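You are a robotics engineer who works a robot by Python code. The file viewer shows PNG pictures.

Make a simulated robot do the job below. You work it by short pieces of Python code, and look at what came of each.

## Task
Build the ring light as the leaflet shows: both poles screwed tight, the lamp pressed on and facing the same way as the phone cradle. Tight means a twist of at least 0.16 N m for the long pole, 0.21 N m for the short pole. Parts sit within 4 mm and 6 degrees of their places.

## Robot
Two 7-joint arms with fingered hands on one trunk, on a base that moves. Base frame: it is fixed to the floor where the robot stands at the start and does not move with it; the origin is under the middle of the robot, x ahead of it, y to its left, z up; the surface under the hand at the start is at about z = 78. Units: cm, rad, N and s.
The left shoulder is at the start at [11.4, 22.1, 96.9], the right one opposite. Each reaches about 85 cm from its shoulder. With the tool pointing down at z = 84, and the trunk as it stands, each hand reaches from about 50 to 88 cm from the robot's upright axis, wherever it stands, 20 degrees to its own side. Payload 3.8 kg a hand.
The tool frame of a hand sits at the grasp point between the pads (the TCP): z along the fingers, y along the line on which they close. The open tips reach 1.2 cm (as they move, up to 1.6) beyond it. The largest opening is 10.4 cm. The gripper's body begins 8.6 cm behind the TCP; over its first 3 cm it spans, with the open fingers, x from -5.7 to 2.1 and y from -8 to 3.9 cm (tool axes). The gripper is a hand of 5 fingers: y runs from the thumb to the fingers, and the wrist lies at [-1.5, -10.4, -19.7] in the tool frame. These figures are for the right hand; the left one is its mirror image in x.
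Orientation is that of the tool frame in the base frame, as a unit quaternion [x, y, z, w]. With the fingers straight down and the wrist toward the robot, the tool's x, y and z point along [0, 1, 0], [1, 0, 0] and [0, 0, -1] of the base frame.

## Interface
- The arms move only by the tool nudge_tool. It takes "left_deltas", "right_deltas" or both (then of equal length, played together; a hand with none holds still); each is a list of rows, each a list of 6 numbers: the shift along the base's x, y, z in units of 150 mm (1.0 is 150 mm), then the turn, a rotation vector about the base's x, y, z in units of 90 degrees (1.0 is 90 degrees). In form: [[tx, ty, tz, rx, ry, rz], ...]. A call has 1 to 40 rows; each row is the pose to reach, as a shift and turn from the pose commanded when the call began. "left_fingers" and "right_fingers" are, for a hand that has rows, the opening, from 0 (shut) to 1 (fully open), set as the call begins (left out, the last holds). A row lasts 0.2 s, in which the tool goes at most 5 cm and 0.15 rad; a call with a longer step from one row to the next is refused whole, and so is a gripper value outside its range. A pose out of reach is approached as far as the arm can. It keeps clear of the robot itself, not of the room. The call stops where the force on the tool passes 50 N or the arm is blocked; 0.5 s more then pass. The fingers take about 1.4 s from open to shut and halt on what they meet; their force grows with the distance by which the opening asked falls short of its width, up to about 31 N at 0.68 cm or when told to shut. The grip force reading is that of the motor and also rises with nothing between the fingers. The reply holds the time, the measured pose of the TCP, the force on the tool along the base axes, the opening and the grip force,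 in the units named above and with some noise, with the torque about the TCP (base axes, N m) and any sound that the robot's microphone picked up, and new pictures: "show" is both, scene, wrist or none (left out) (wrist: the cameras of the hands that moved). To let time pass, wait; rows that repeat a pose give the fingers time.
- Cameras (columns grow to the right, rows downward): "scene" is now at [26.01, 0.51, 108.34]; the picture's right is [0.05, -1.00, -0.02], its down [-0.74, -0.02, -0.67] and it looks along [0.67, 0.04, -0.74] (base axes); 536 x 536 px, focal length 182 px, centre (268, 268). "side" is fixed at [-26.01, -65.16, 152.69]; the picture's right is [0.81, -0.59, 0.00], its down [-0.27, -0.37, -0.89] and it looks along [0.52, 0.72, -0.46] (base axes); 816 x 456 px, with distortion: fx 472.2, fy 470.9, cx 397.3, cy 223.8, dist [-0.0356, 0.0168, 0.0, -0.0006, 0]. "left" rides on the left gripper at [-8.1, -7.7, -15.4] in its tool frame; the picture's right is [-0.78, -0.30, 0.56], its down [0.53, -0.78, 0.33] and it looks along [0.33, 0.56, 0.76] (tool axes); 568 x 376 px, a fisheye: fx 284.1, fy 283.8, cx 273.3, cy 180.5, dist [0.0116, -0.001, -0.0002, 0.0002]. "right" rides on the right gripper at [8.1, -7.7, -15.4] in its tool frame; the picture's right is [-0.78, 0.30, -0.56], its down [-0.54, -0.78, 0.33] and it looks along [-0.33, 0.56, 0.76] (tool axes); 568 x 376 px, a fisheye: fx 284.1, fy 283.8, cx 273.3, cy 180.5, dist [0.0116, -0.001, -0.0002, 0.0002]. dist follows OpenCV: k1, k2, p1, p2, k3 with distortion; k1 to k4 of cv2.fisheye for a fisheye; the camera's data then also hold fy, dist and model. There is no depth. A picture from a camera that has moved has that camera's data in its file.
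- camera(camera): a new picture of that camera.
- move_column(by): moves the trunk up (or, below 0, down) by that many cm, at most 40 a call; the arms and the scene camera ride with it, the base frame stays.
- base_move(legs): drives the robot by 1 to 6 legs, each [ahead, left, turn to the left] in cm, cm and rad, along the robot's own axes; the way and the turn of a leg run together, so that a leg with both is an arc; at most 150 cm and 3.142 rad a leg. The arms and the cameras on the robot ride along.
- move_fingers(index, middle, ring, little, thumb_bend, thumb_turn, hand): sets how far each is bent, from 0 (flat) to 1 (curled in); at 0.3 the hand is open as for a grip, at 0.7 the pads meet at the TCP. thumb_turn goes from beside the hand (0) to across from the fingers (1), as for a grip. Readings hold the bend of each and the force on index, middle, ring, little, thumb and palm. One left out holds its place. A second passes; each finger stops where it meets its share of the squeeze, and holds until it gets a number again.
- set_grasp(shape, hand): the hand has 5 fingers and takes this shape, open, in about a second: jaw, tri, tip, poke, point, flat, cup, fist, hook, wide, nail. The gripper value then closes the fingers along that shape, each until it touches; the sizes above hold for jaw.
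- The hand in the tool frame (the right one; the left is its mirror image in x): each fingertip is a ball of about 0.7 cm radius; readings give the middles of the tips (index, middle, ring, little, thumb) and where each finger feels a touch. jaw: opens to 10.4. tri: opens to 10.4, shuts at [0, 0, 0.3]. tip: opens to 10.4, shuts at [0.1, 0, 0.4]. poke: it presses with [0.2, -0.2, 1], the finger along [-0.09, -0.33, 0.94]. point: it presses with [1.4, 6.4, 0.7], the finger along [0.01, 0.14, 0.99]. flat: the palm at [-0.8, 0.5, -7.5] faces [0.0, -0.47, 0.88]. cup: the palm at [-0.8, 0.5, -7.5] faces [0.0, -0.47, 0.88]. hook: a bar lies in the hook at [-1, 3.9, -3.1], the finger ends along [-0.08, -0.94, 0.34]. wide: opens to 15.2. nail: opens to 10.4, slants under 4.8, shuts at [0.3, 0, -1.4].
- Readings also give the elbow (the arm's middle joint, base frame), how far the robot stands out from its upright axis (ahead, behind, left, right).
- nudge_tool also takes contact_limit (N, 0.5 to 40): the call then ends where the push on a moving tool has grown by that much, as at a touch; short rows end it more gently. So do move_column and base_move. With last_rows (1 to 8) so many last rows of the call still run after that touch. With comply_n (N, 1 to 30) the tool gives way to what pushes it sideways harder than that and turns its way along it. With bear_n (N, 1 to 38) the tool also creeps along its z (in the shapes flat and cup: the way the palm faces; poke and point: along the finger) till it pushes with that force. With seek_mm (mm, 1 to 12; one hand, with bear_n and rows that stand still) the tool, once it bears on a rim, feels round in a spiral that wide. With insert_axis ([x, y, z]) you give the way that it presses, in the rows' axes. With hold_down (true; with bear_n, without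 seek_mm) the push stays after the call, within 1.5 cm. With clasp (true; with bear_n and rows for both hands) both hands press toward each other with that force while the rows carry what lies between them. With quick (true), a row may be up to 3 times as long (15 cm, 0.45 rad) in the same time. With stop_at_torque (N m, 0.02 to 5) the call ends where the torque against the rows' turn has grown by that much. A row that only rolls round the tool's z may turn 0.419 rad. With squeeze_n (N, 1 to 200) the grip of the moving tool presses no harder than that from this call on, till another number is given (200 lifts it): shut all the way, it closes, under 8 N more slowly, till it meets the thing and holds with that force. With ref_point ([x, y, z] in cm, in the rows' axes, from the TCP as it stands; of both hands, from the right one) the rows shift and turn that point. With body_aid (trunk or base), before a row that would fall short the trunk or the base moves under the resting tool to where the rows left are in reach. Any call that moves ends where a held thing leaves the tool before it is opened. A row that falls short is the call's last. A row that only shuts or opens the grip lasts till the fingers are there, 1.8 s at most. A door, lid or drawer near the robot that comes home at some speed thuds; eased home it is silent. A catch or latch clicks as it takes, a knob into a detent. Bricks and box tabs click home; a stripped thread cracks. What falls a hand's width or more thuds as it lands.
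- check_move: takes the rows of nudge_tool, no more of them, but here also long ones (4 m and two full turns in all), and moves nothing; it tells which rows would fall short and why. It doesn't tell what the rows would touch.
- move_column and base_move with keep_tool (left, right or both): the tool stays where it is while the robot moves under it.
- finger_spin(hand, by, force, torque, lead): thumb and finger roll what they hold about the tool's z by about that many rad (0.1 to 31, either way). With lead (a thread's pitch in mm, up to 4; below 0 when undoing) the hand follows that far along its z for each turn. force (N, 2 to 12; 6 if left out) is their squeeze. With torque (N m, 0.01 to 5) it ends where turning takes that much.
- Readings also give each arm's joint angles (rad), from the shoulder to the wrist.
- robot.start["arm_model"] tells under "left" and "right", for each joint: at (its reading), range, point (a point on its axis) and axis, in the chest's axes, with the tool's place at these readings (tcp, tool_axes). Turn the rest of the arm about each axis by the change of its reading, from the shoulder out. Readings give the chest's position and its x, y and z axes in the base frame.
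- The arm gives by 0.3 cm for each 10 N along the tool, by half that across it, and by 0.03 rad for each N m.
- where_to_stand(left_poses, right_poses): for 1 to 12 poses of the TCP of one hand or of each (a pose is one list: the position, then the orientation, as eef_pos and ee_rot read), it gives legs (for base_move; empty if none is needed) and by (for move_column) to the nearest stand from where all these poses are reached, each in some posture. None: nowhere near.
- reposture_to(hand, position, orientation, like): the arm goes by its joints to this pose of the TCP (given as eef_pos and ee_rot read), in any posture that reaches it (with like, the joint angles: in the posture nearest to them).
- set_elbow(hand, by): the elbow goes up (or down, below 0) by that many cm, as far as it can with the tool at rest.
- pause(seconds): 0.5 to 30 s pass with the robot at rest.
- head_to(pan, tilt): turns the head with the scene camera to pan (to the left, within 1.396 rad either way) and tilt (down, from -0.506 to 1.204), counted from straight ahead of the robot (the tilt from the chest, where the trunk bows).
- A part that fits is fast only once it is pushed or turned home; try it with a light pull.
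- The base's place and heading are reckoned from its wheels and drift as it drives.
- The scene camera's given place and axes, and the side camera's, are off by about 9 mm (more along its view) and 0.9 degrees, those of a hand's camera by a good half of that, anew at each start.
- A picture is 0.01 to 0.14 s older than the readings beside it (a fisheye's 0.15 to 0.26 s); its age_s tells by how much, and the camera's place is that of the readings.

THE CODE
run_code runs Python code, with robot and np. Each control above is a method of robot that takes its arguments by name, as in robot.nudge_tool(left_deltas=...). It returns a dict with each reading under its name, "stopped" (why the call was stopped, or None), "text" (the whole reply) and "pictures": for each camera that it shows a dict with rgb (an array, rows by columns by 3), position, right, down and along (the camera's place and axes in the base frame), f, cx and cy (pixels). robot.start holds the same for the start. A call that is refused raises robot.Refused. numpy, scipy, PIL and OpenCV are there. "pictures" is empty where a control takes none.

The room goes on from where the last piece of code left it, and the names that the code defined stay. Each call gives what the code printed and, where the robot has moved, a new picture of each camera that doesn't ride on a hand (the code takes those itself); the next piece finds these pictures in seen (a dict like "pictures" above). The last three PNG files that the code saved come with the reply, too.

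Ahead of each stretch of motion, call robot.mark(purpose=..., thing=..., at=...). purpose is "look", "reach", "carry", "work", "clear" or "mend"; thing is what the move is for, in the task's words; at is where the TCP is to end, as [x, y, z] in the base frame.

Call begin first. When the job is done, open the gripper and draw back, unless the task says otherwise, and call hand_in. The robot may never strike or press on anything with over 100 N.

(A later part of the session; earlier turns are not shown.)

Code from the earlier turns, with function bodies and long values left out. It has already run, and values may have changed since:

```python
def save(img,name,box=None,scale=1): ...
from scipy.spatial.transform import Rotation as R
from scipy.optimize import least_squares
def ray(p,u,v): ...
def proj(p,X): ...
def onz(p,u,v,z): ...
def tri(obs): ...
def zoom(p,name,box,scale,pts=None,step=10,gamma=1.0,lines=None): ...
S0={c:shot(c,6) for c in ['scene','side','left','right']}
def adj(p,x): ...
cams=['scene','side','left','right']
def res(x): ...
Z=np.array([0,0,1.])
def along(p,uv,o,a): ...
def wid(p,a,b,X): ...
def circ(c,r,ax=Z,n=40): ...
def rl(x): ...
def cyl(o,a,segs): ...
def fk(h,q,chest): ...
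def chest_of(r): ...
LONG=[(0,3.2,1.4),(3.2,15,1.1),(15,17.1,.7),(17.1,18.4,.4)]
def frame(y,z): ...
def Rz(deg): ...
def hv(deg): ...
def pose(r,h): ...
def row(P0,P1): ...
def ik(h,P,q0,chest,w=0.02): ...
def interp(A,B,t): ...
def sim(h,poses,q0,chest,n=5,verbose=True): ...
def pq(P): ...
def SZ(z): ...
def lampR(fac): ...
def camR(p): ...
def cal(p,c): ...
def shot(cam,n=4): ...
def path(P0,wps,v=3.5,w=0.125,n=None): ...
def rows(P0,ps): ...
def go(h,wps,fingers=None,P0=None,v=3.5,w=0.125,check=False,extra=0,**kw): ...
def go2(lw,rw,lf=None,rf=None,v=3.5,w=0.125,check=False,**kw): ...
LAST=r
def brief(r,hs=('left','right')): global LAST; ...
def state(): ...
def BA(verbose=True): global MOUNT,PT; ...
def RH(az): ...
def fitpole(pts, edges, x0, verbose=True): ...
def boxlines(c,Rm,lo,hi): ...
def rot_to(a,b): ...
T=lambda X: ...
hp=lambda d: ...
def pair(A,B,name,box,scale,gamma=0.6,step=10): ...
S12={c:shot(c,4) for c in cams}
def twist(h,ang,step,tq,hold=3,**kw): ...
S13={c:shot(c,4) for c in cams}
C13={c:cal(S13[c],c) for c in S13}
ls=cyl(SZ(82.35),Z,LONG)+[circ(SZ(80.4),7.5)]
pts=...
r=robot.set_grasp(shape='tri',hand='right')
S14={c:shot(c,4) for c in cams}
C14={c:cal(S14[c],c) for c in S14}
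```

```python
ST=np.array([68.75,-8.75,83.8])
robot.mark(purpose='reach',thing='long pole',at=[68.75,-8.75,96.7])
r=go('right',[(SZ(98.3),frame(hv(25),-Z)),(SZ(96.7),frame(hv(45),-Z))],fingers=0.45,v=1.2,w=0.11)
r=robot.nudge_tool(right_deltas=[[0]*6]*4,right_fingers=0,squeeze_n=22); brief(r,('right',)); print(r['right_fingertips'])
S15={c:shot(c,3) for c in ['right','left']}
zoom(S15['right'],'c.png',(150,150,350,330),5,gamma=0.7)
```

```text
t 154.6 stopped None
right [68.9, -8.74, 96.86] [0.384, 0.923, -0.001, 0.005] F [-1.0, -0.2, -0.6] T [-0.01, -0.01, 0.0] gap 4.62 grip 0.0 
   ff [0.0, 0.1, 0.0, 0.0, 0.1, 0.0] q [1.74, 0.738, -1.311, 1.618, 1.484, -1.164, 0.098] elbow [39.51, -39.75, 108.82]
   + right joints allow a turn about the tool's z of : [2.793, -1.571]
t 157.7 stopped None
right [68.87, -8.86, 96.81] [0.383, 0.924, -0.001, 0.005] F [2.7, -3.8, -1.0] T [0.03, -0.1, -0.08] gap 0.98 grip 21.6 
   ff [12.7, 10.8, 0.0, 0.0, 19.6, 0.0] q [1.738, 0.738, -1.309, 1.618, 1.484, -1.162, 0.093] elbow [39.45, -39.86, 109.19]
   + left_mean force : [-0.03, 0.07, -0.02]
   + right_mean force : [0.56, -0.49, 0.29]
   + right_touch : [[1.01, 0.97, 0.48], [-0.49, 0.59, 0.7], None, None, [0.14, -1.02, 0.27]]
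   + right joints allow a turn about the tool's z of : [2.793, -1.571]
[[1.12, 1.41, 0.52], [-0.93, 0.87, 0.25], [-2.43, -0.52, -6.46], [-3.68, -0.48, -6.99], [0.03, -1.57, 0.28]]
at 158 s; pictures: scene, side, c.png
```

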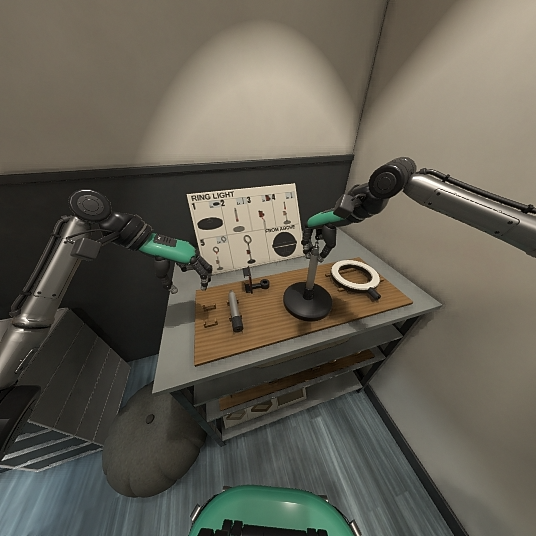

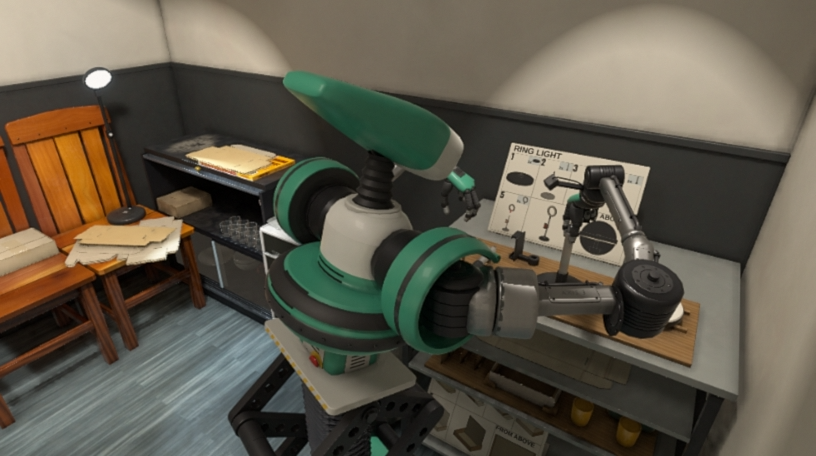

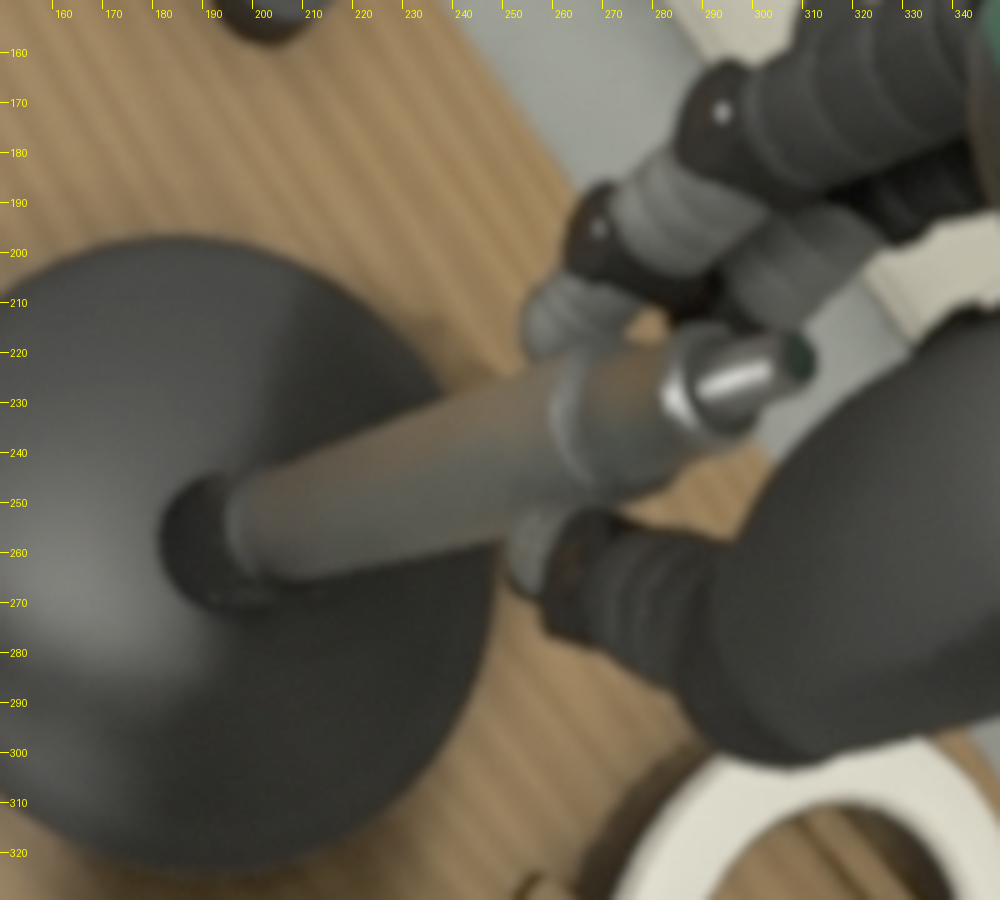

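```python
def twist(h,ang,step,tq,ref,shift=(0,0,0),hold=4,**kw):
    n=int(round(ang/step)); sh=np.array(shift,float)/15
    rws=[[float(x) for x in sh*min(1,(i+1)/3)]+[0,0,float(-step*(i+1)/(np.pi/2))] for i in range(n)]; rws+=[rws[-1]]*hold
    y0=pose(LAST,h)[1]
    r=robot.nudge_tool(**{h+'_deltas':rws},stop_at_torque=tq,ref_point=[float(x) for x in y0@np.array(ref)],**kw); brief(r,(h,))
    print('turned',R.from_matrix(pose(r,h)[1]@y0.T).as_rotvec(),r[h+'_fingertips']); return r
robot.mark(purpose='work',thing='long pole',at=[68.8,-8.8,96.8])
r=twist('right',0.8,0.04,0.22,[0.45,-0.05,0],shift=(0.07,-0.1,0))
print(r['text'])
```

```text
t 165.4 stopped None
right [68.29, -8.88, 96.76] [0.712, 0.702, 0.0, 0.001] F [-4.2, -1.5, 1.1] T [0.01, -0.04, 0.14] gap 0.75 grip 21.7 
   ff [16.8, 0.0, 0.0, 0.0, 23.2, 0.0] q [1.834, 0.665, -1.436, 1.758, 1.07, -1.435, 1.107] elbow [40.85, -37.38, 111.11]
   + left_mean force : [-0.04, 0.0, 0.18]
   + right_mean force : [-4.73, -2.03, -0.05]
   + right_touch : [[1.11, 1.09, 0.46], None, None, None, [0.35, -0.99, 0.28]]
   + right joints allow a turn about the tool's z of : [2.094, -2.269]
turned [ 0.008  0.004 -0.799] [[1.19, 1.51, 0.53], [-0.96, -0.13, -0.18], [-2.4, -0.39, -6.6], [-3.65, -0.48, -7.15], [0.11, -1.3, 0.3]]
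time_s: 165.4
left_eef_pos: [59.58, 22.02, 93.05]
left_ee_rot: [0.985, 0.171, -0.004, -0.001]
left_wrist_force: [-0.6, 0.0, 0.5]
left_mean force: [-0.04, 0.0, 0.18]
left_torque: [0.02, 0.0, -0.03]
left_finger_gap: 5.14
left_grip_force: 0.1
left_shape: tri
left_bend: [0.5, 0.5, 0.95, 0.96, 0.5, 1.0]
left_finger forces: [0.0, 0.0, 0.1, 0.1, 0.0, 0.0]
left_fingertips: [[-0.93, 3.36, 0.39], [0.95, 3.29, 0.38], [2.51, -0.67, -5.52], [3.57, -0.81, -6.24], [0.08, -3.4, 0.33]]
left_joint angles: [0.878, 0.688, -0.19, 1.803, 1.389, -1.785, -0.618]
left_elbow: [32.41, 40.47, 93.33]
right_eef_pos: [68.29, -8.88, 96.76]
right_ee_rot: [0.712, 0.702, 0.0, 0.001]
right_wrist_force: [-4.2, -1.5, 1.1]
right_mean force: [-4.73, -2.03, -0.05]
right_torque: [0.01, -0.04, 0.14]
right_finger_gap: 0.75
right_grip_force: 21.7
right_shape: tri
right_bend: [0.63, 0.74, 1.0, 1.0, 0.65, 1.0]
right_finger forces: [16.8, 0.0, 0.0, 0.0, 23.2, 0.0]
right_fingertips: [[1.19, 1.51, 0.53], [-0.96, -0.13, -0.18], [-2.4, -0.39, -6.6], [-3.65, -0.48, -7.15], [0.11, -1.3, 0.3]]
right_touch: [[1.11, 1.09, 0.46], -, -, -, [0.35, -0.99, 0.28]]
right_joint angles: [1.834, 0.665, -1.436, 1.758, 1.07, -1.435, 1.107]
right_elbow: [40.85, -37.38, 111.11]
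right joints allow a turn about the tool's z of: [2.094, -2.269]
trunk travel left (down, up): [-17.5, 28.1]
robot x, y, heading: [9.21, -0.43, -0.001]
stands out: [63.8, 35.9, 47.7, 44.7]
chest position: [12.11, 0.08, 110.06]
chest axes: [[0.979, 0.0001, -0.2037], [-0.0001, 1.0, 0.0003], [0.2037, -0.0003, 0.979]]
head pan, tilt: [0.049, 0.456]
at 165 s; pictures: scene, side
```

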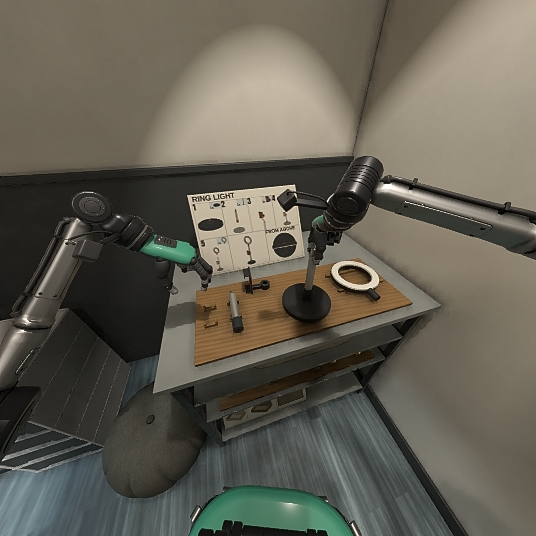

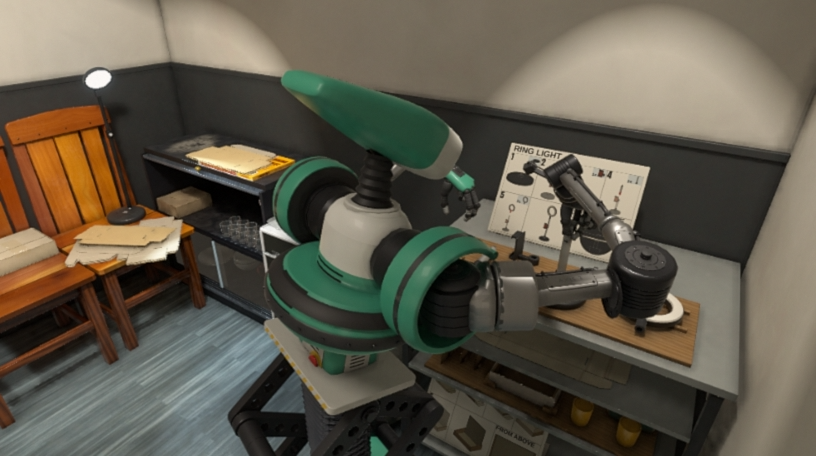

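```python
S16={c:shot(c,4) for c in cams}
C16={c:cal(S16[c],c) for c in S16}
ls=cyl(SZ(82.35),Z,LONG)+[circ(SZ(80.4),7.5)]
pair(S14['left'],S16['left'],'a.png',(175,0,315,125),5,0.5)
pair(S14['scene'],S16['scene'],'b.png',(275,215,340,325),8,0.5)
zoom(C16['right'],'c.png',(110,170,350,340),5,gamma=0.7,lines=[proj(C16['right'],l) for l in ls])
```

```text
at 165 s; pictures: a.png, b.png, c.png
```

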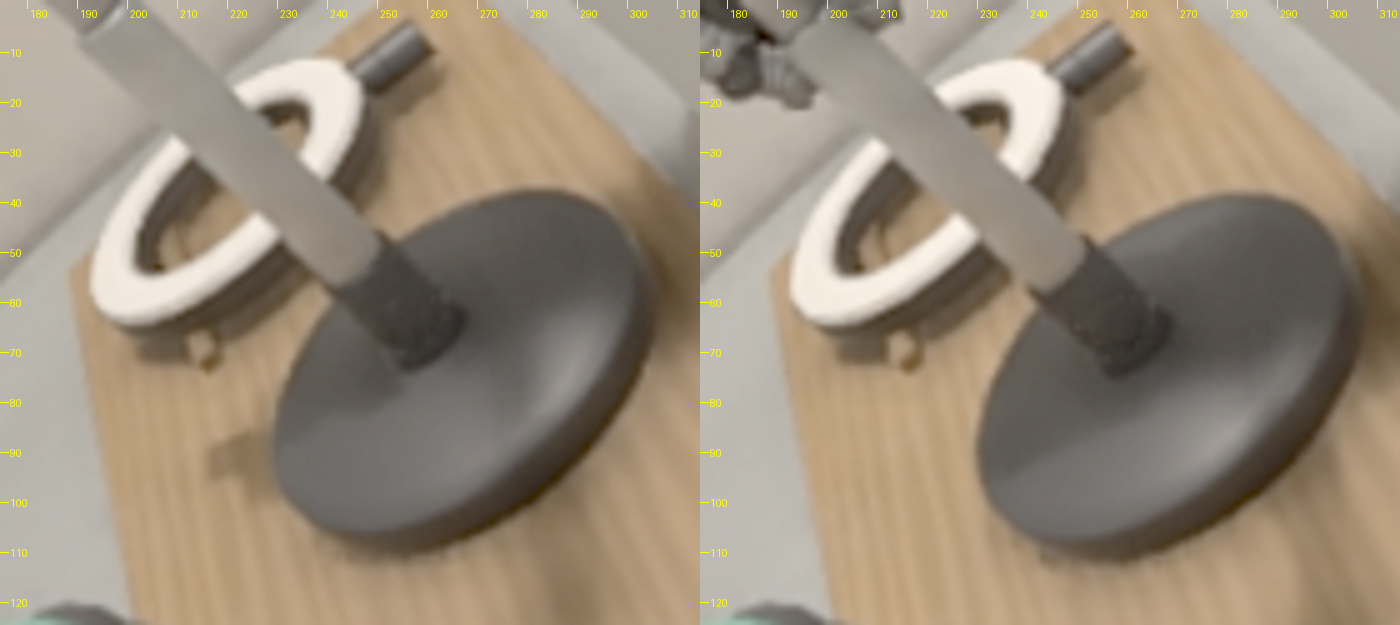

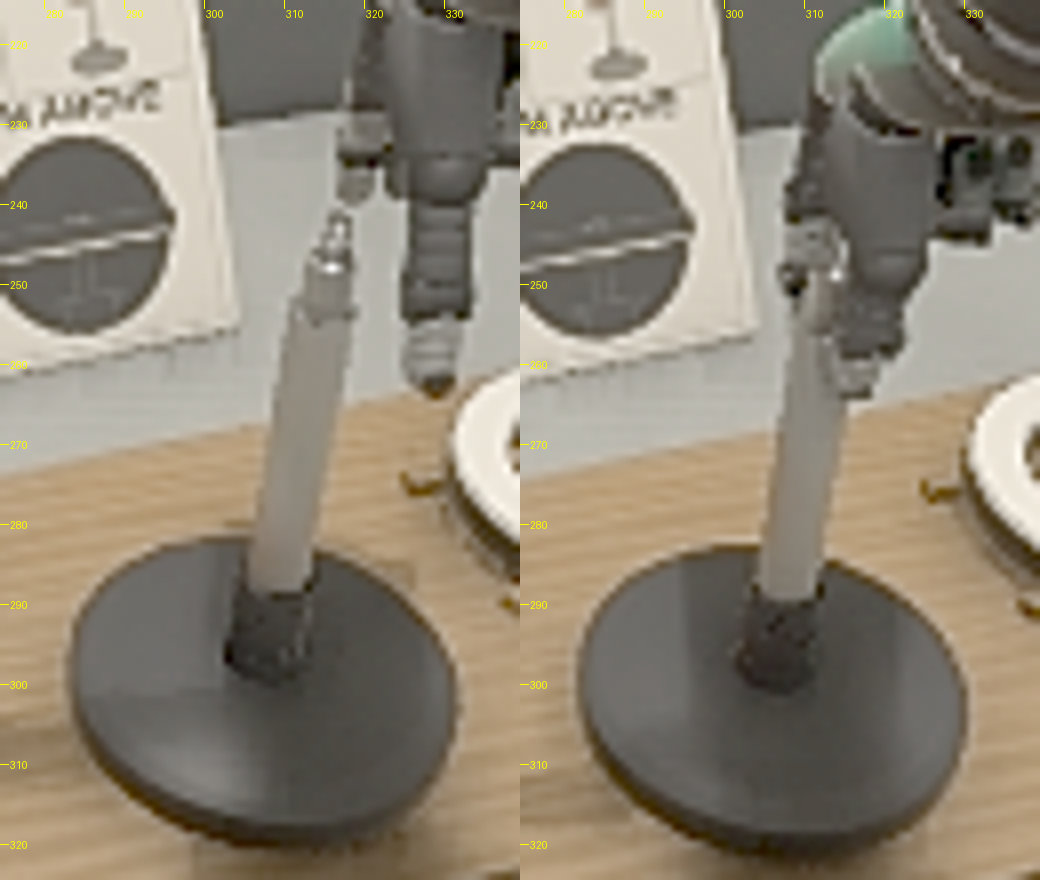

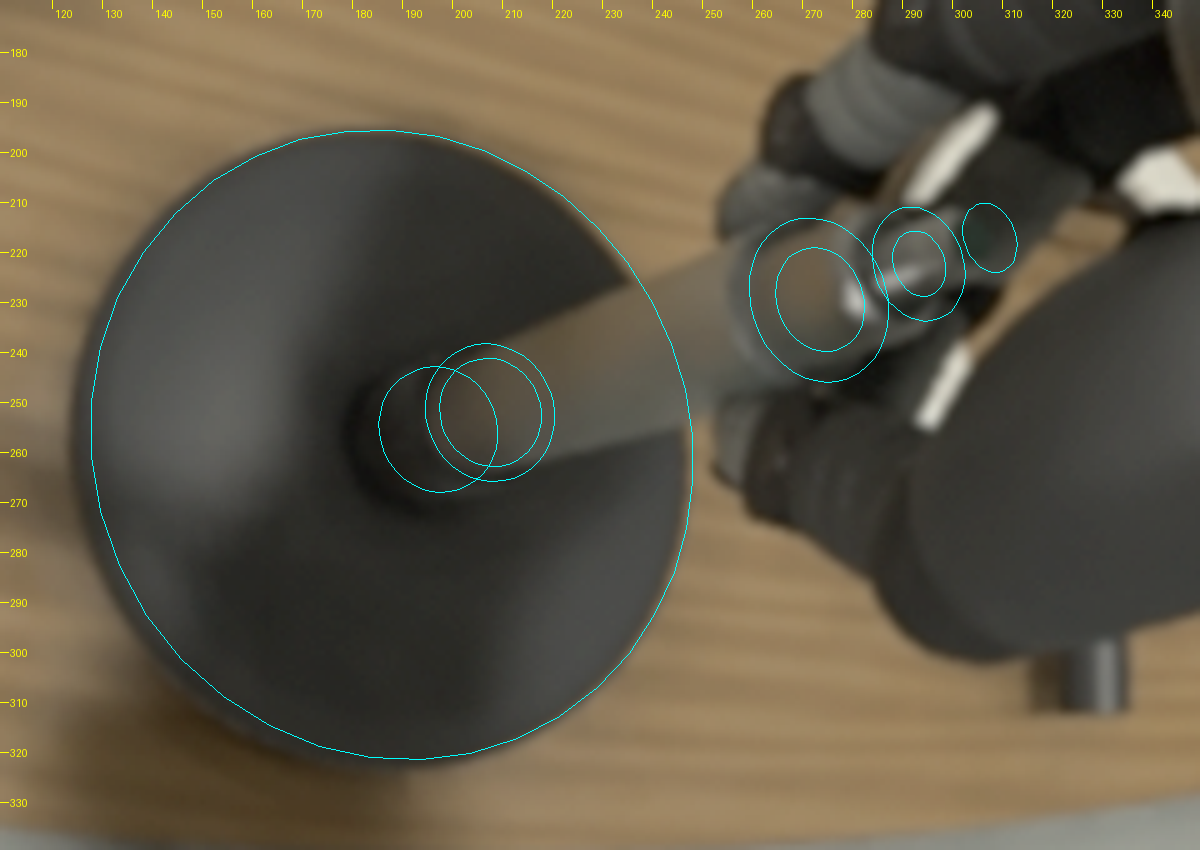

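```python
ST=np.array([68.3,-8.2,83.8])
def Rtilt(yaz,deg):   # tool down, y along azimuth yaz, fingers leaning toward y by deg
    a=np.radians(deg); return frame(hv(yaz)*np.cos(a)+Z*np.sin(a),-Z*np.cos(a)+hv(yaz)*np.sin(a))
s=state()
Rp_=Rtilt(-45,10); pb=SZ(83.2)+5.7*hv(135)
lw=[(np.array([62.5,3,90.]),interp(s['left'],(pb,Rp_),0.8)[1]),(pb,Rp_)]
lp=path(s['left'],lw,2.5,0.1)
n=len(lp); print(n)
rp=[s['right']]*4+path(s['right'],[(SZ(96.6),frame(hv(60),-Z))],1.0,0.125,n-4)
a=dict(left_deltas=rows(s['left'],lp),right_deltas=rows(s['right'],rp))
print(robot.check_move(**a)['text'])
robot.mark(purpose='reach',thing='base',at=[float(pb[0]),float(pb[1]),82.0])
r=robot.nudge_tool(**a,left_fingers=0.04,right_fingers=0.45); brief(r); print(r['left_fingertips'],r['right_fingertips'],r['right_bend'])
S17={c:shot(c,4) for c in cams}
C17={c:cal(S17[c],c) for c in S17}
ls=cyl(SZ(82.35),Z,LONG)+[circ(SZ(80.4),7.5)]
zoom(C17['left'],'a.png',(120,60,400,330),4,gamma=0.5,step=20,lines=[proj(C17['left'],l) for l in ls])
zoom(C17['right'],'c.png',(110,170,350,340),5,gamma=0.7,lines=[proj(C17['right'],l) for l in ls])
```

```text
14
every row is in reach
left fingertips at the last pose, as now bent (base frame): [[66.1, -7.0, 83.3], [67.4, -5.7, 83.3], [65.0, -1.1, 88.4], [65.6, -0.1, 89.1], [62.1, -1.7, 82.3]]
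right fingertips at the last pose, as now bent (base frame): [[68.3, -6.4, 96.1], [69.4, -8.9, 96.8], [70.6, -9.9, 103.2], [71.6, -10.5, 103.7], [67.9, -9.4, 96.3]]
t 170.0 stopped None
left [64.42, -4.07, 83.36] [0.92, 0.382, 0.032, 0.079] F [0.5, 0.0, 0.4] T [0.01, 0.02, -0.02] gap 0.38 grip 0.1 
   ff [0.1, 0.0, 0.0, 0.1, 0.1, 0.1] q [0.846, 0.276, -0.709, 1.791, 0.618, -1.244, 0.072] elbow [34.76, 28.2, 87.55]
right [68.61, -8.26, 96.6] [0.258, 0.966, 0.0, 0.001] F [0.7, 0.5, -0.9] T [0.01, 0.02, 0.01] gap 4.74 grip 0.0 
   ff [0.1, 0.0, 0.0, 0.0, 0.1, 0.0] q [1.71, 0.696, -1.271, 1.508, 1.662, -1.197, -0.264] elbow [39.9, -38.53, 108.4]
   + left joints allow a turn about the tool's z of : [1.745, -1.745]
   + right joints allow a turn about the tool's z of : [2.967, -1.222]
[[-0.93, 0.85, 0.39], [0.91, 0.96, 0.44], [2.52, -0.73, -5.56], [3.57, -0.81, -6.24], [0.07, -1.03, 0.28]] [[0.9, 3.02, 0.4], [-0.9, 3.04, 0.29], [-2.42, -0.62, -5.56], [-3.57, -0.79, -6.23], [0.05, -3.16, 0.26]] [0.52, 0.52, 0.95, 0.96, 0.51, 1.0]
at 170 s; pictures: scene, side, a.png, c.png
```

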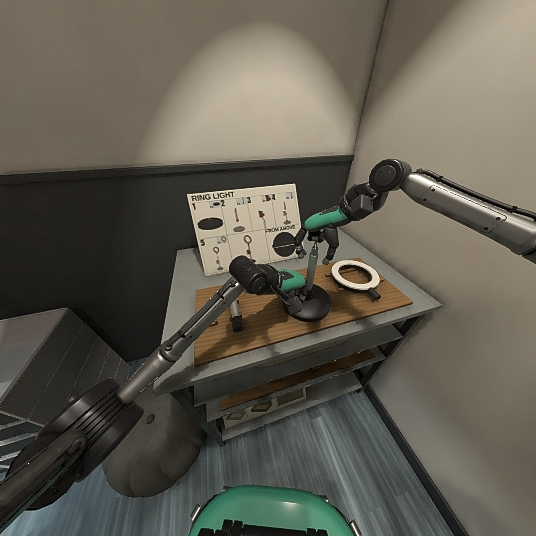

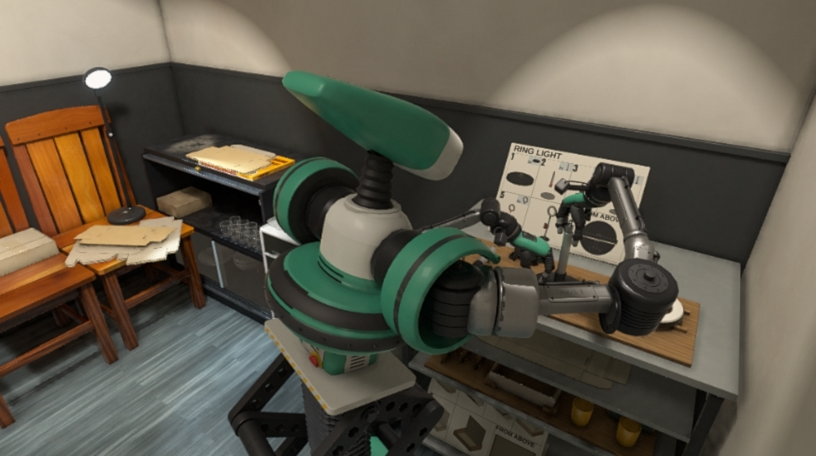

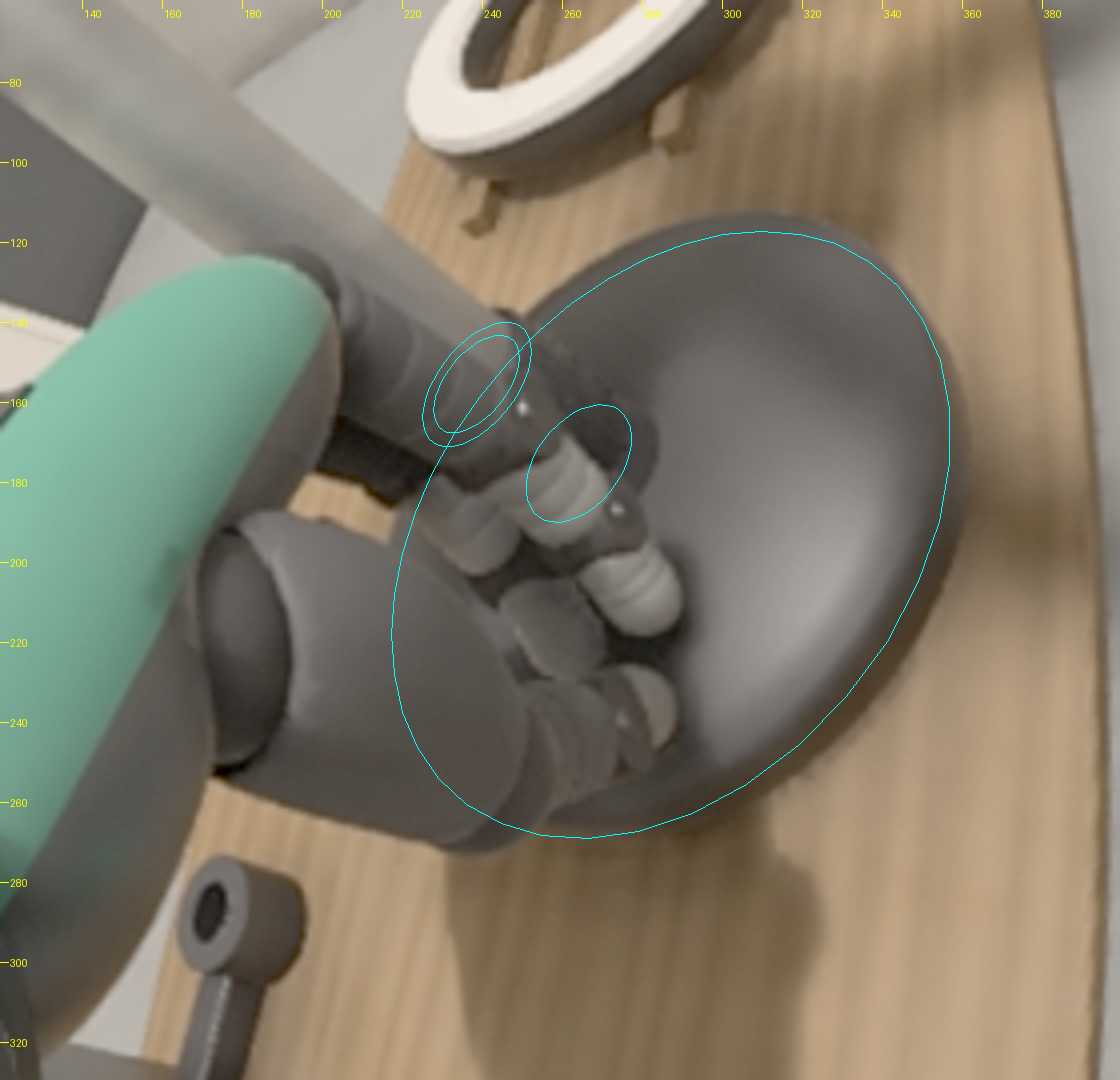

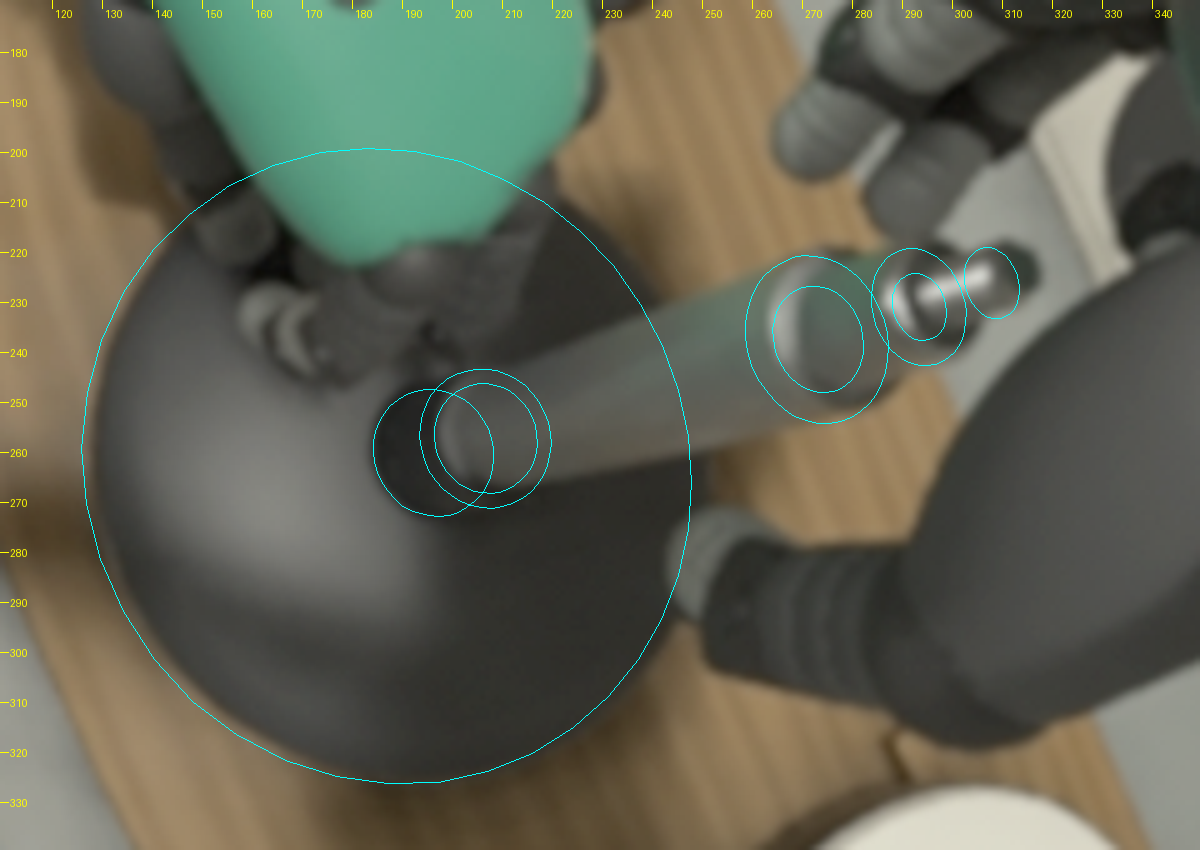

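```python
robot.mark(purpose='work',thing='base',at=[64.4,-4.1,81.9])
r=robot.nudge_tool(left_deltas=[[0,0,-0.3/15,0,0,0],[0,0,-0.6/15,0,0,0]]+[[0,0,-0.8/15,0,0,0]]*8,bear_n=15,insert_axis=[0,0,-1],hold_down=True); brief(r)
# hand cameras in their tool frames
def toolcam(h):
    p=dict(S0[h]); P=pose(robot.start,h); Rt=frame([1,0,0],-Z)
    for a_ in ['right','down','along']: p[a_]=p[a_]@Rt
    p['position']=np.array([8.1 if h=='right' else -8.1,-7.7,-15.4]); return cal(p,h)
TC={h:toolcam(h) for h in ['left','right']}
for nm,uv,zt in [('S15',(308,222.5),96.81),('S16',(302.5,219.5),96.76),('S17',(311.5,224),96.6)]:
    print(nm,onz(TC['right'],*uv,zt-100.75))
S18={c:shot(c,4) for c in ['right']}
zoom(S18['right'],'c.png',(235,180,335,290),8,gamma=0.7)
```

```text
t 172.2 stopped None
left [64.46, -3.97, 83.0] [0.921, 0.38, 0.036, 0.083] F [0.2, 2.4, 13.3] T [0.1, 0.13, -0.01] gap 0.42 grip 0.0 
   ff [0.0, 0.1, 0.0, 0.1, 13.8, 0.0] q [0.84, 0.279, -0.707, 1.791, 0.616, -1.234, 0.066] elbow [34.75, 28.44, 87.52]
right [68.42, -8.21, 96.61] [0.26, 0.966, -0.001, 0.0] F [-1.2, 0.1, -0.6] T [-0.04, -0.03, 0.0] gap 4.74 grip 0.1 
   ff [0.1, 0.0, 0.1, 0.0, 0.0, 0.0] q [1.71, 0.693, -1.271, 1.506, 1.66, -1.197, -0.262] elbow [39.9, -38.53, 108.4]
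   + left_mean force : [-1.28, 3.36, 16.4]
   + left_still pressing with : 15
   + left_touch : [None, None, None, None, [-0.26, -1.2, 1.2]]
   + right_mean force : [0.06, 0.14, -0.19]
   + left joints allow a turn about the tool's z of : [1.745, -1.745]
S15 [-0.03   0.251 -3.94 ]
S16 [ 0.413  0.189 -3.99 ]
S17 [-0.141  0.158 -4.15 ]
at 172 s; pictures: scene, side, c.png
```

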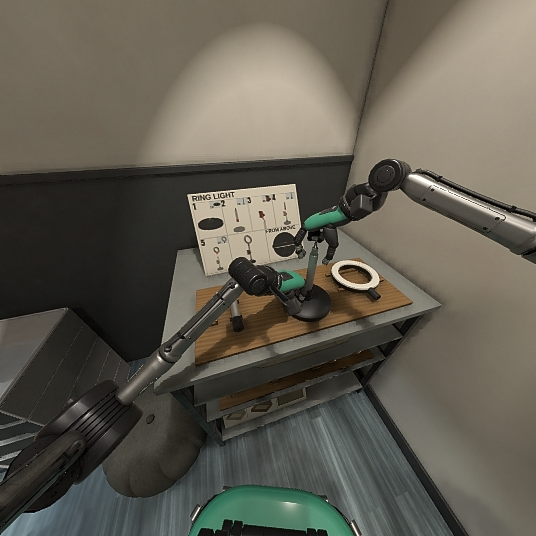

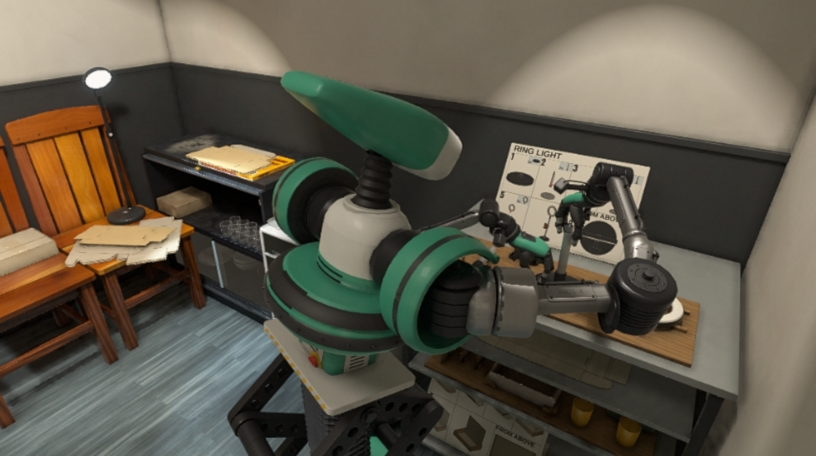

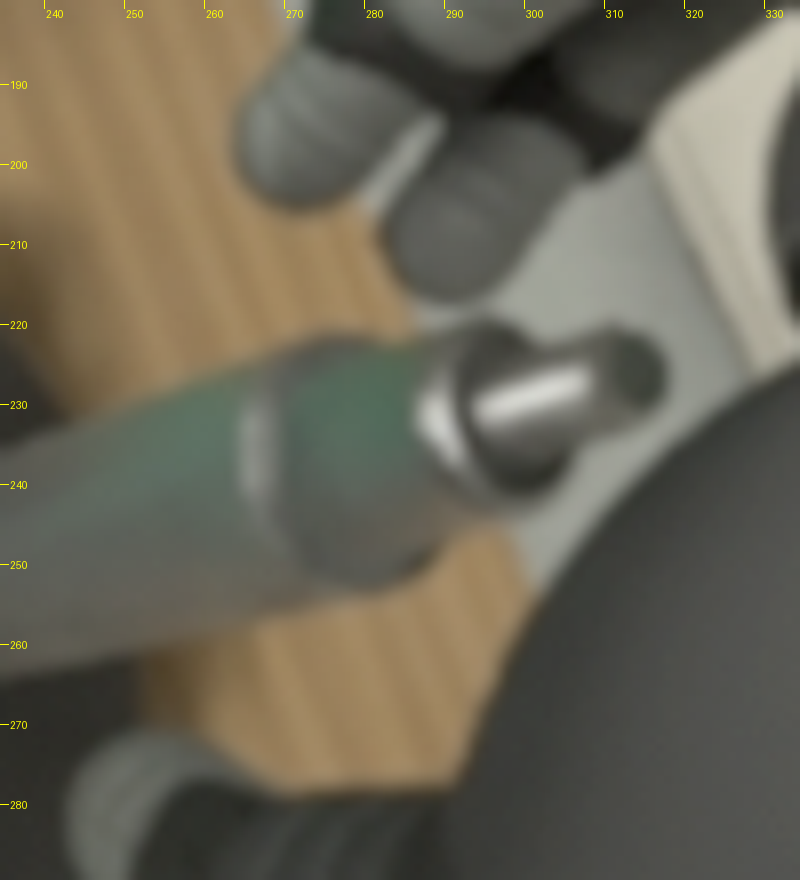

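```python
robot.mark(purpose='work',thing='long pole',at=[68.4,-8.2,96.6])
r=robot.move_fingers(hand='right',index=0.68,middle=0.68,thumb_bend=0.68); brief(r); print(r['right_fingertips'],r['right_bend'])
```

```text
t 173.5 stopped None
left [64.5, -3.95, 83.06] [0.921, 0.38, 0.037, 0.082] F [2.3, 1.8, 13.1] T [0.1, 0.07, -0.02] gap 0.48 grip 0.1 
   ff [0.0, 0.1, 0.0, 0.0, 13.6, 0.0] q [0.84, 0.278, -0.709, 1.789, 0.614, -1.232, 0.066] elbow [34.75, 28.44, 87.52]
right [68.38, -8.3, 96.67] [0.26, 0.966, -0.002, 0.0] F [-3.5, -3.5, 1.0] T [-0.03, 0.05, -0.03] gap 1.63 grip 10.9 
   ff [5.5, 3.2, 0.0, 0.0, 12.9, 0.0] q [1.71, 0.696, -1.271, 1.508, 1.66, -1.201, -0.262] elbow [39.98, -38.29, 108.28]
   + left_mean force : [1.16, 1.99, 13.89]
   + left_still pressing with : 15
   + left_touch : [None, None, None, None, [-0.24, -1.27, 1.16]]
   + right_mean force : [-1.76, -2.45, 0.69]
   + right_touch : [[0.39, 1.19, 0.65], [-0.71, 0.82, 0.47], None, None, [0.1, -0.9, 0.42]]
[[0.62, 1.65, 0.56], [-1.05, 1.26, 0.54], [-2.42, -0.62, -5.56], [-3.57, -0.79, -6.23], [0.14, -1.29, 0.35]] [0.61, 0.66, 0.95, 0.96, 0.68, 1.0]
at 173 s; pictures: scene, side
```

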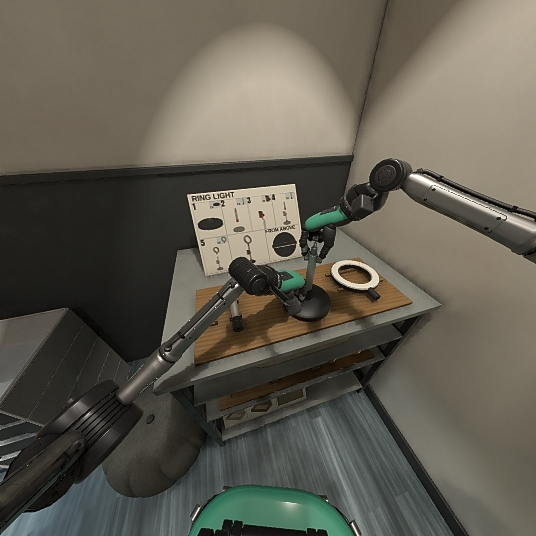

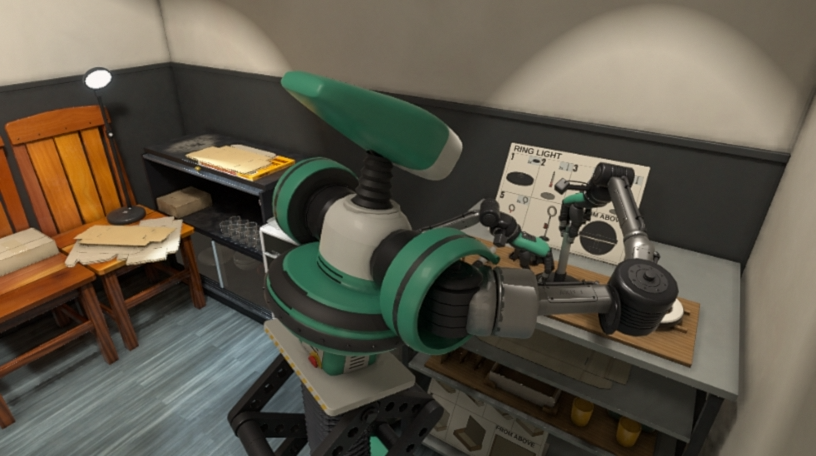

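```python
sh=-0.3*hv(60)/15
r=robot.nudge_tool(right_deltas=[[float(sh[0]/2),float(sh[1]/2),0,0,0,0],[float(sh[0]),float(sh[1]),0,0,0,0]],squeeze_n=200); brief(r,('right',)); print(r['right_fingertips'],r['right_bend'])
r=robot.move_fingers(hand='right',thumb_bend=0.715); brief(r); print(r['right_fingertips'],r['right_bend'])
```

```text
t 174.9 stopped None
right [68.42, -8.44, 96.66] [0.26, 0.966, 0.0, 0.001] F [-0.1, 0.4, -0.2] T [0.03, -0.05, -0.09] gap 1.59 grip 18.2 
   ff [8.2, 12.2, 0.0, 0.0, 16.0, 0.0] q [1.707, 0.703, -1.267, 1.515, 1.66, -1.196, -0.262] elbow [40.61, -38.78, 108.07]
   + left_still pressing with : 15
   + left_touch : [None, None, None, None, [-0.36, -1.3, 1.19]]
   + right_touch : [[0.56, 1.32, 0.55], [-0.7, 0.88, 0.69], None, None, [0.06, -0.91, 0.23]]
   + right joints allow a turn about the tool's z of : [2.967, -1.222]
[[0.62, 1.65, 0.56], [-1.0, 1.09, 0.37], [-2.42, -0.62, -5.56], [-3.57, -0.79, -6.23], [-0.03, -1.29, 0.22]] [0.6, 0.66, 0.95, 0.96, 0.68, 1.0]
t 176.1 stopped None
left [64.53, -4.11, 83.17] [0.921, 0.38, 0.037, 0.082] F [0.9, 1.9, 15.8] T [0.14, 0.14, -0.04] gap 0.29 grip 0.2 
   ff [0.1, 0.0, 0.0, 0.1, 15.9, 0.0] q [0.841, 0.278, -0.707, 1.787, 0.616, -1.232, 0.066] elbow [34.94, 28.05, 87.53]
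right [68.35, -8.68, 96.62] [0.261, 0.965, -0.001, 0.001] F [-2.9, -5.0, 0.3] T [0.07, 0.02, -0.04] gap 1.58 grip 17.1 
   ff [10.7, 5.8, 0.0, 0.0, 17.5, 0.0] q [1.707, 0.707, -1.267, 1.511, 1.662, -1.199, -0.265] elbow [40.26, -38.78, 108.33]
   + left_mean force : [1.35, 1.84, 14.61]
   + left_still pressing with : 15
   + left_touch : [None, None, None, None, [-0.29, -1.28, 1.16]]
   + right_mean force : [-2.18, -2.38, 0.25]
   + right_touch : [[0.59, 1.57, 0.57], [-0.69, 0.79, 0.3], None, None, [-0.31, -0.41, 0.46]]
[[0.71, 2.05, 0.61], [-1.18, 0.93, 0.29], [-2.42, -0.62, -5.56], [-3.57, -0.79, -6.23], [-0.49, -0.73, 0.39]] [0.58, 0.69, 0.95, 0.96, 0.7, 1.0]
at 176 s; pictures: scene, side
```

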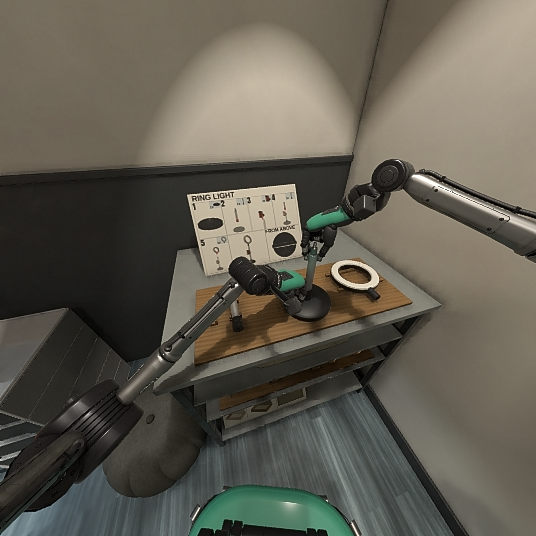

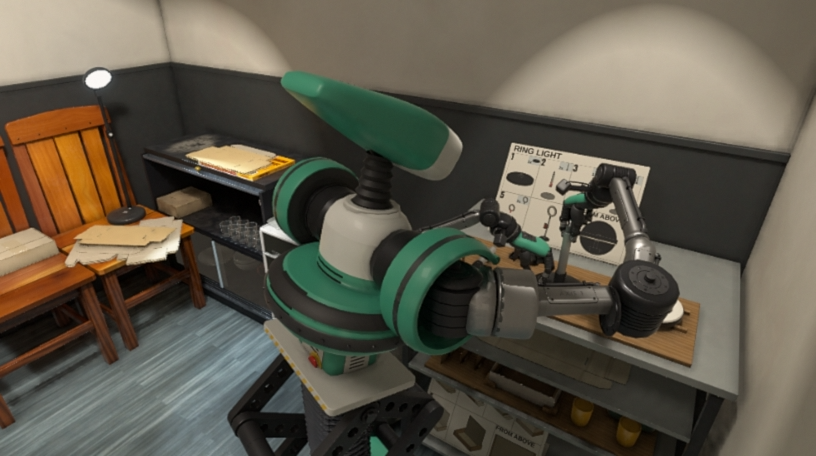

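```python
def axis_torque(r,h,ref):
    p,Rm=pose(r,h); rr=Rm@np.array(ref)/100; F=np.array(r.get(h+'_mean force',r[h+'_wrist_force']))
    return r[h+'_torque'][2]-np.cross(rr,F)[2]
def centre(r,h,rad=1.1):
    T=np.array([t[:2] for t in r[h+'_touch'] if t is not None])
    return least_squares(lambda c:np.concatenate([np.linalg.norm(T-c,axis=1)-rad,0.05*(c-T.mean(0))]),T.mean(0)).x
c=centre(LAST,'right'); print(c,axis_torque(LAST,'right',[*c,0]))
r=twist('right',0.9,0.05,0.24,[*c,0],shift=(-0.15,-0.2,0))
print('left',r['left_mean force'] if 'left_mean force' in r else r['left_wrist_force'],r['left_torque'])
if 'right_touch' in r:
    c=centre(r,'right'); print(c,axis_torque(r,'right',[*c,0]))
```

```text
[0.358 0.481] -0.05458946109583058
t 180.5 stopped None
right [68.01, -8.9, 96.9] [0.654, 0.757, 0.0, 0.0] F [4.2, -6.0, 3.2] T [-0.01, -0.02, 0.02] gap 0.02 grip 4.1 
   ff [2.0, 0.0, 0.1, 0.0, 6.4, 0.0] q [1.808, 0.705, -1.414, 1.773, 1.117, -1.351, 0.944] elbow [39.98, -38.93, 110.79]
   + left_mean force : [-1.03, 1.11, 15.12]
   + left_still pressing with : 15
   + left_touch : [None, None, None, None, [-0.28, -1.29, 1.17]]
   + right_mean force : [4.3, -5.91, 2.5]
   + right_touch : [[0.85, 0.52, 0.42], None, None, None, [0.51, -0.55, -0.24]]
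   + right joints allow a turn about the tool's z of : [2.269, -2.269]
turned [ 0.003  0.    -0.897] [[0.65, 1.03, 0.43], [-1.13, 1.0, 0.41], [-2.42, -0.62, -5.56], [-3.57, -0.79, -6.23], [-0.05, -0.41, -0.15]]
left [-1.03, 1.11, 15.12] [0.06, 0.16, -0.03]
[ 0.68  -0.015] 0.042123146400407
at 181 s; pictures: scene, side
```

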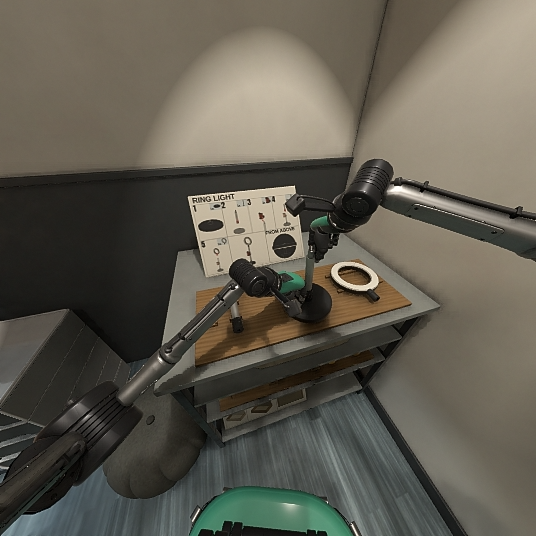

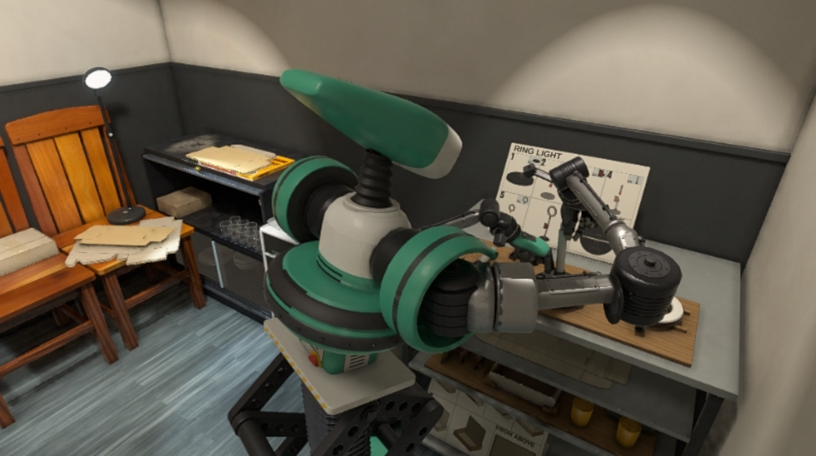

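```python
robot.mark(purpose='mend',thing='long pole',at=[69.5,-12,107])
u=np.array([0.5,-0.86,0])
pts=[u*0.12*(i+1) for i in range(9)]+[u*1.4+0.2*Z,u*1.8+0.8*Z,u*2.1+2*Z,u*2.3+4*Z,u*2.4+6.5*Z,u*2.4+9*Z,u*2.4+10.5*Z,u*2.4+11*Z]
r=robot.nudge_tool(right_deltas=[[float(x) for x in p/15]+[0,0,0] for p in pts]); brief(r)
S19={c:shot(c,4) for c in cams}
C19={c:cal(S19[c],c) for c in S19}
ls=cyl(SZ(82.35),Z,LONG)+[circ(SZ(80.4),7.5)]
pair(S17['left'],S19['left'],'a.png',(200,90,380,290),3.5,0.5,20)
zoom(C19['scene'],'b.png',(275,215,340,325),8,gamma=0.6,lines=[proj(C19['scene'],l) for l in ls])
zoom(C19['right'],'c.png',(80,170,280,340),6,gamma=0.7,lines=[proj(C19['right'],l) for l in ls])
```

```text
t 182.1 stopped stopped in row 6 (right hand): the held thing left the tool; the commanded pose is now the measured one
left [64.38, -4.0, 83.08] [0.92, 0.38, 0.036, 0.082] F [-1.5, 1.0, 13.5] T [0.08, 0.14, 0.01] gap 0.54 grip 0.2 
   ff [0.0, 0.1, 0.0, 0.0, 14.2, 0.0] q [0.833, 0.279, -0.71, 1.784, 0.616, -1.225, 0.065] elbow [34.59, 28.43, 87.84]
right [68.31, -9.56, 96.6] [0.655, 0.755, 0.0, 0.0] F [3.3, -5.4, -0.3] T [-0.03, 0.02, -0.01] gap 0.0 grip 3.4 
   ff [0.0, 0.0, 0.0, 0.1, 6.9, 0.1] q [1.805, 0.716, -1.412, 1.763, 1.117, -1.344, 0.927] elbow [39.87, -39.0, 110.57]
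   + left_still pressing with : 15
   + left_touch : [None, None, None, None, [-0.33, -1.24, 1.22]]
   + right_touch : [None, None, None, None, [1.04, -0.16, -0.19]]
   + right joints allow a turn about the tool's z of : [2.269, -2.269]
   + stopped in row 6 (right hand) : the held thing left the tool; the commanded pose is now the measured one
at 182 s; pictures: scene, side, a.png, b.png, c.png
```

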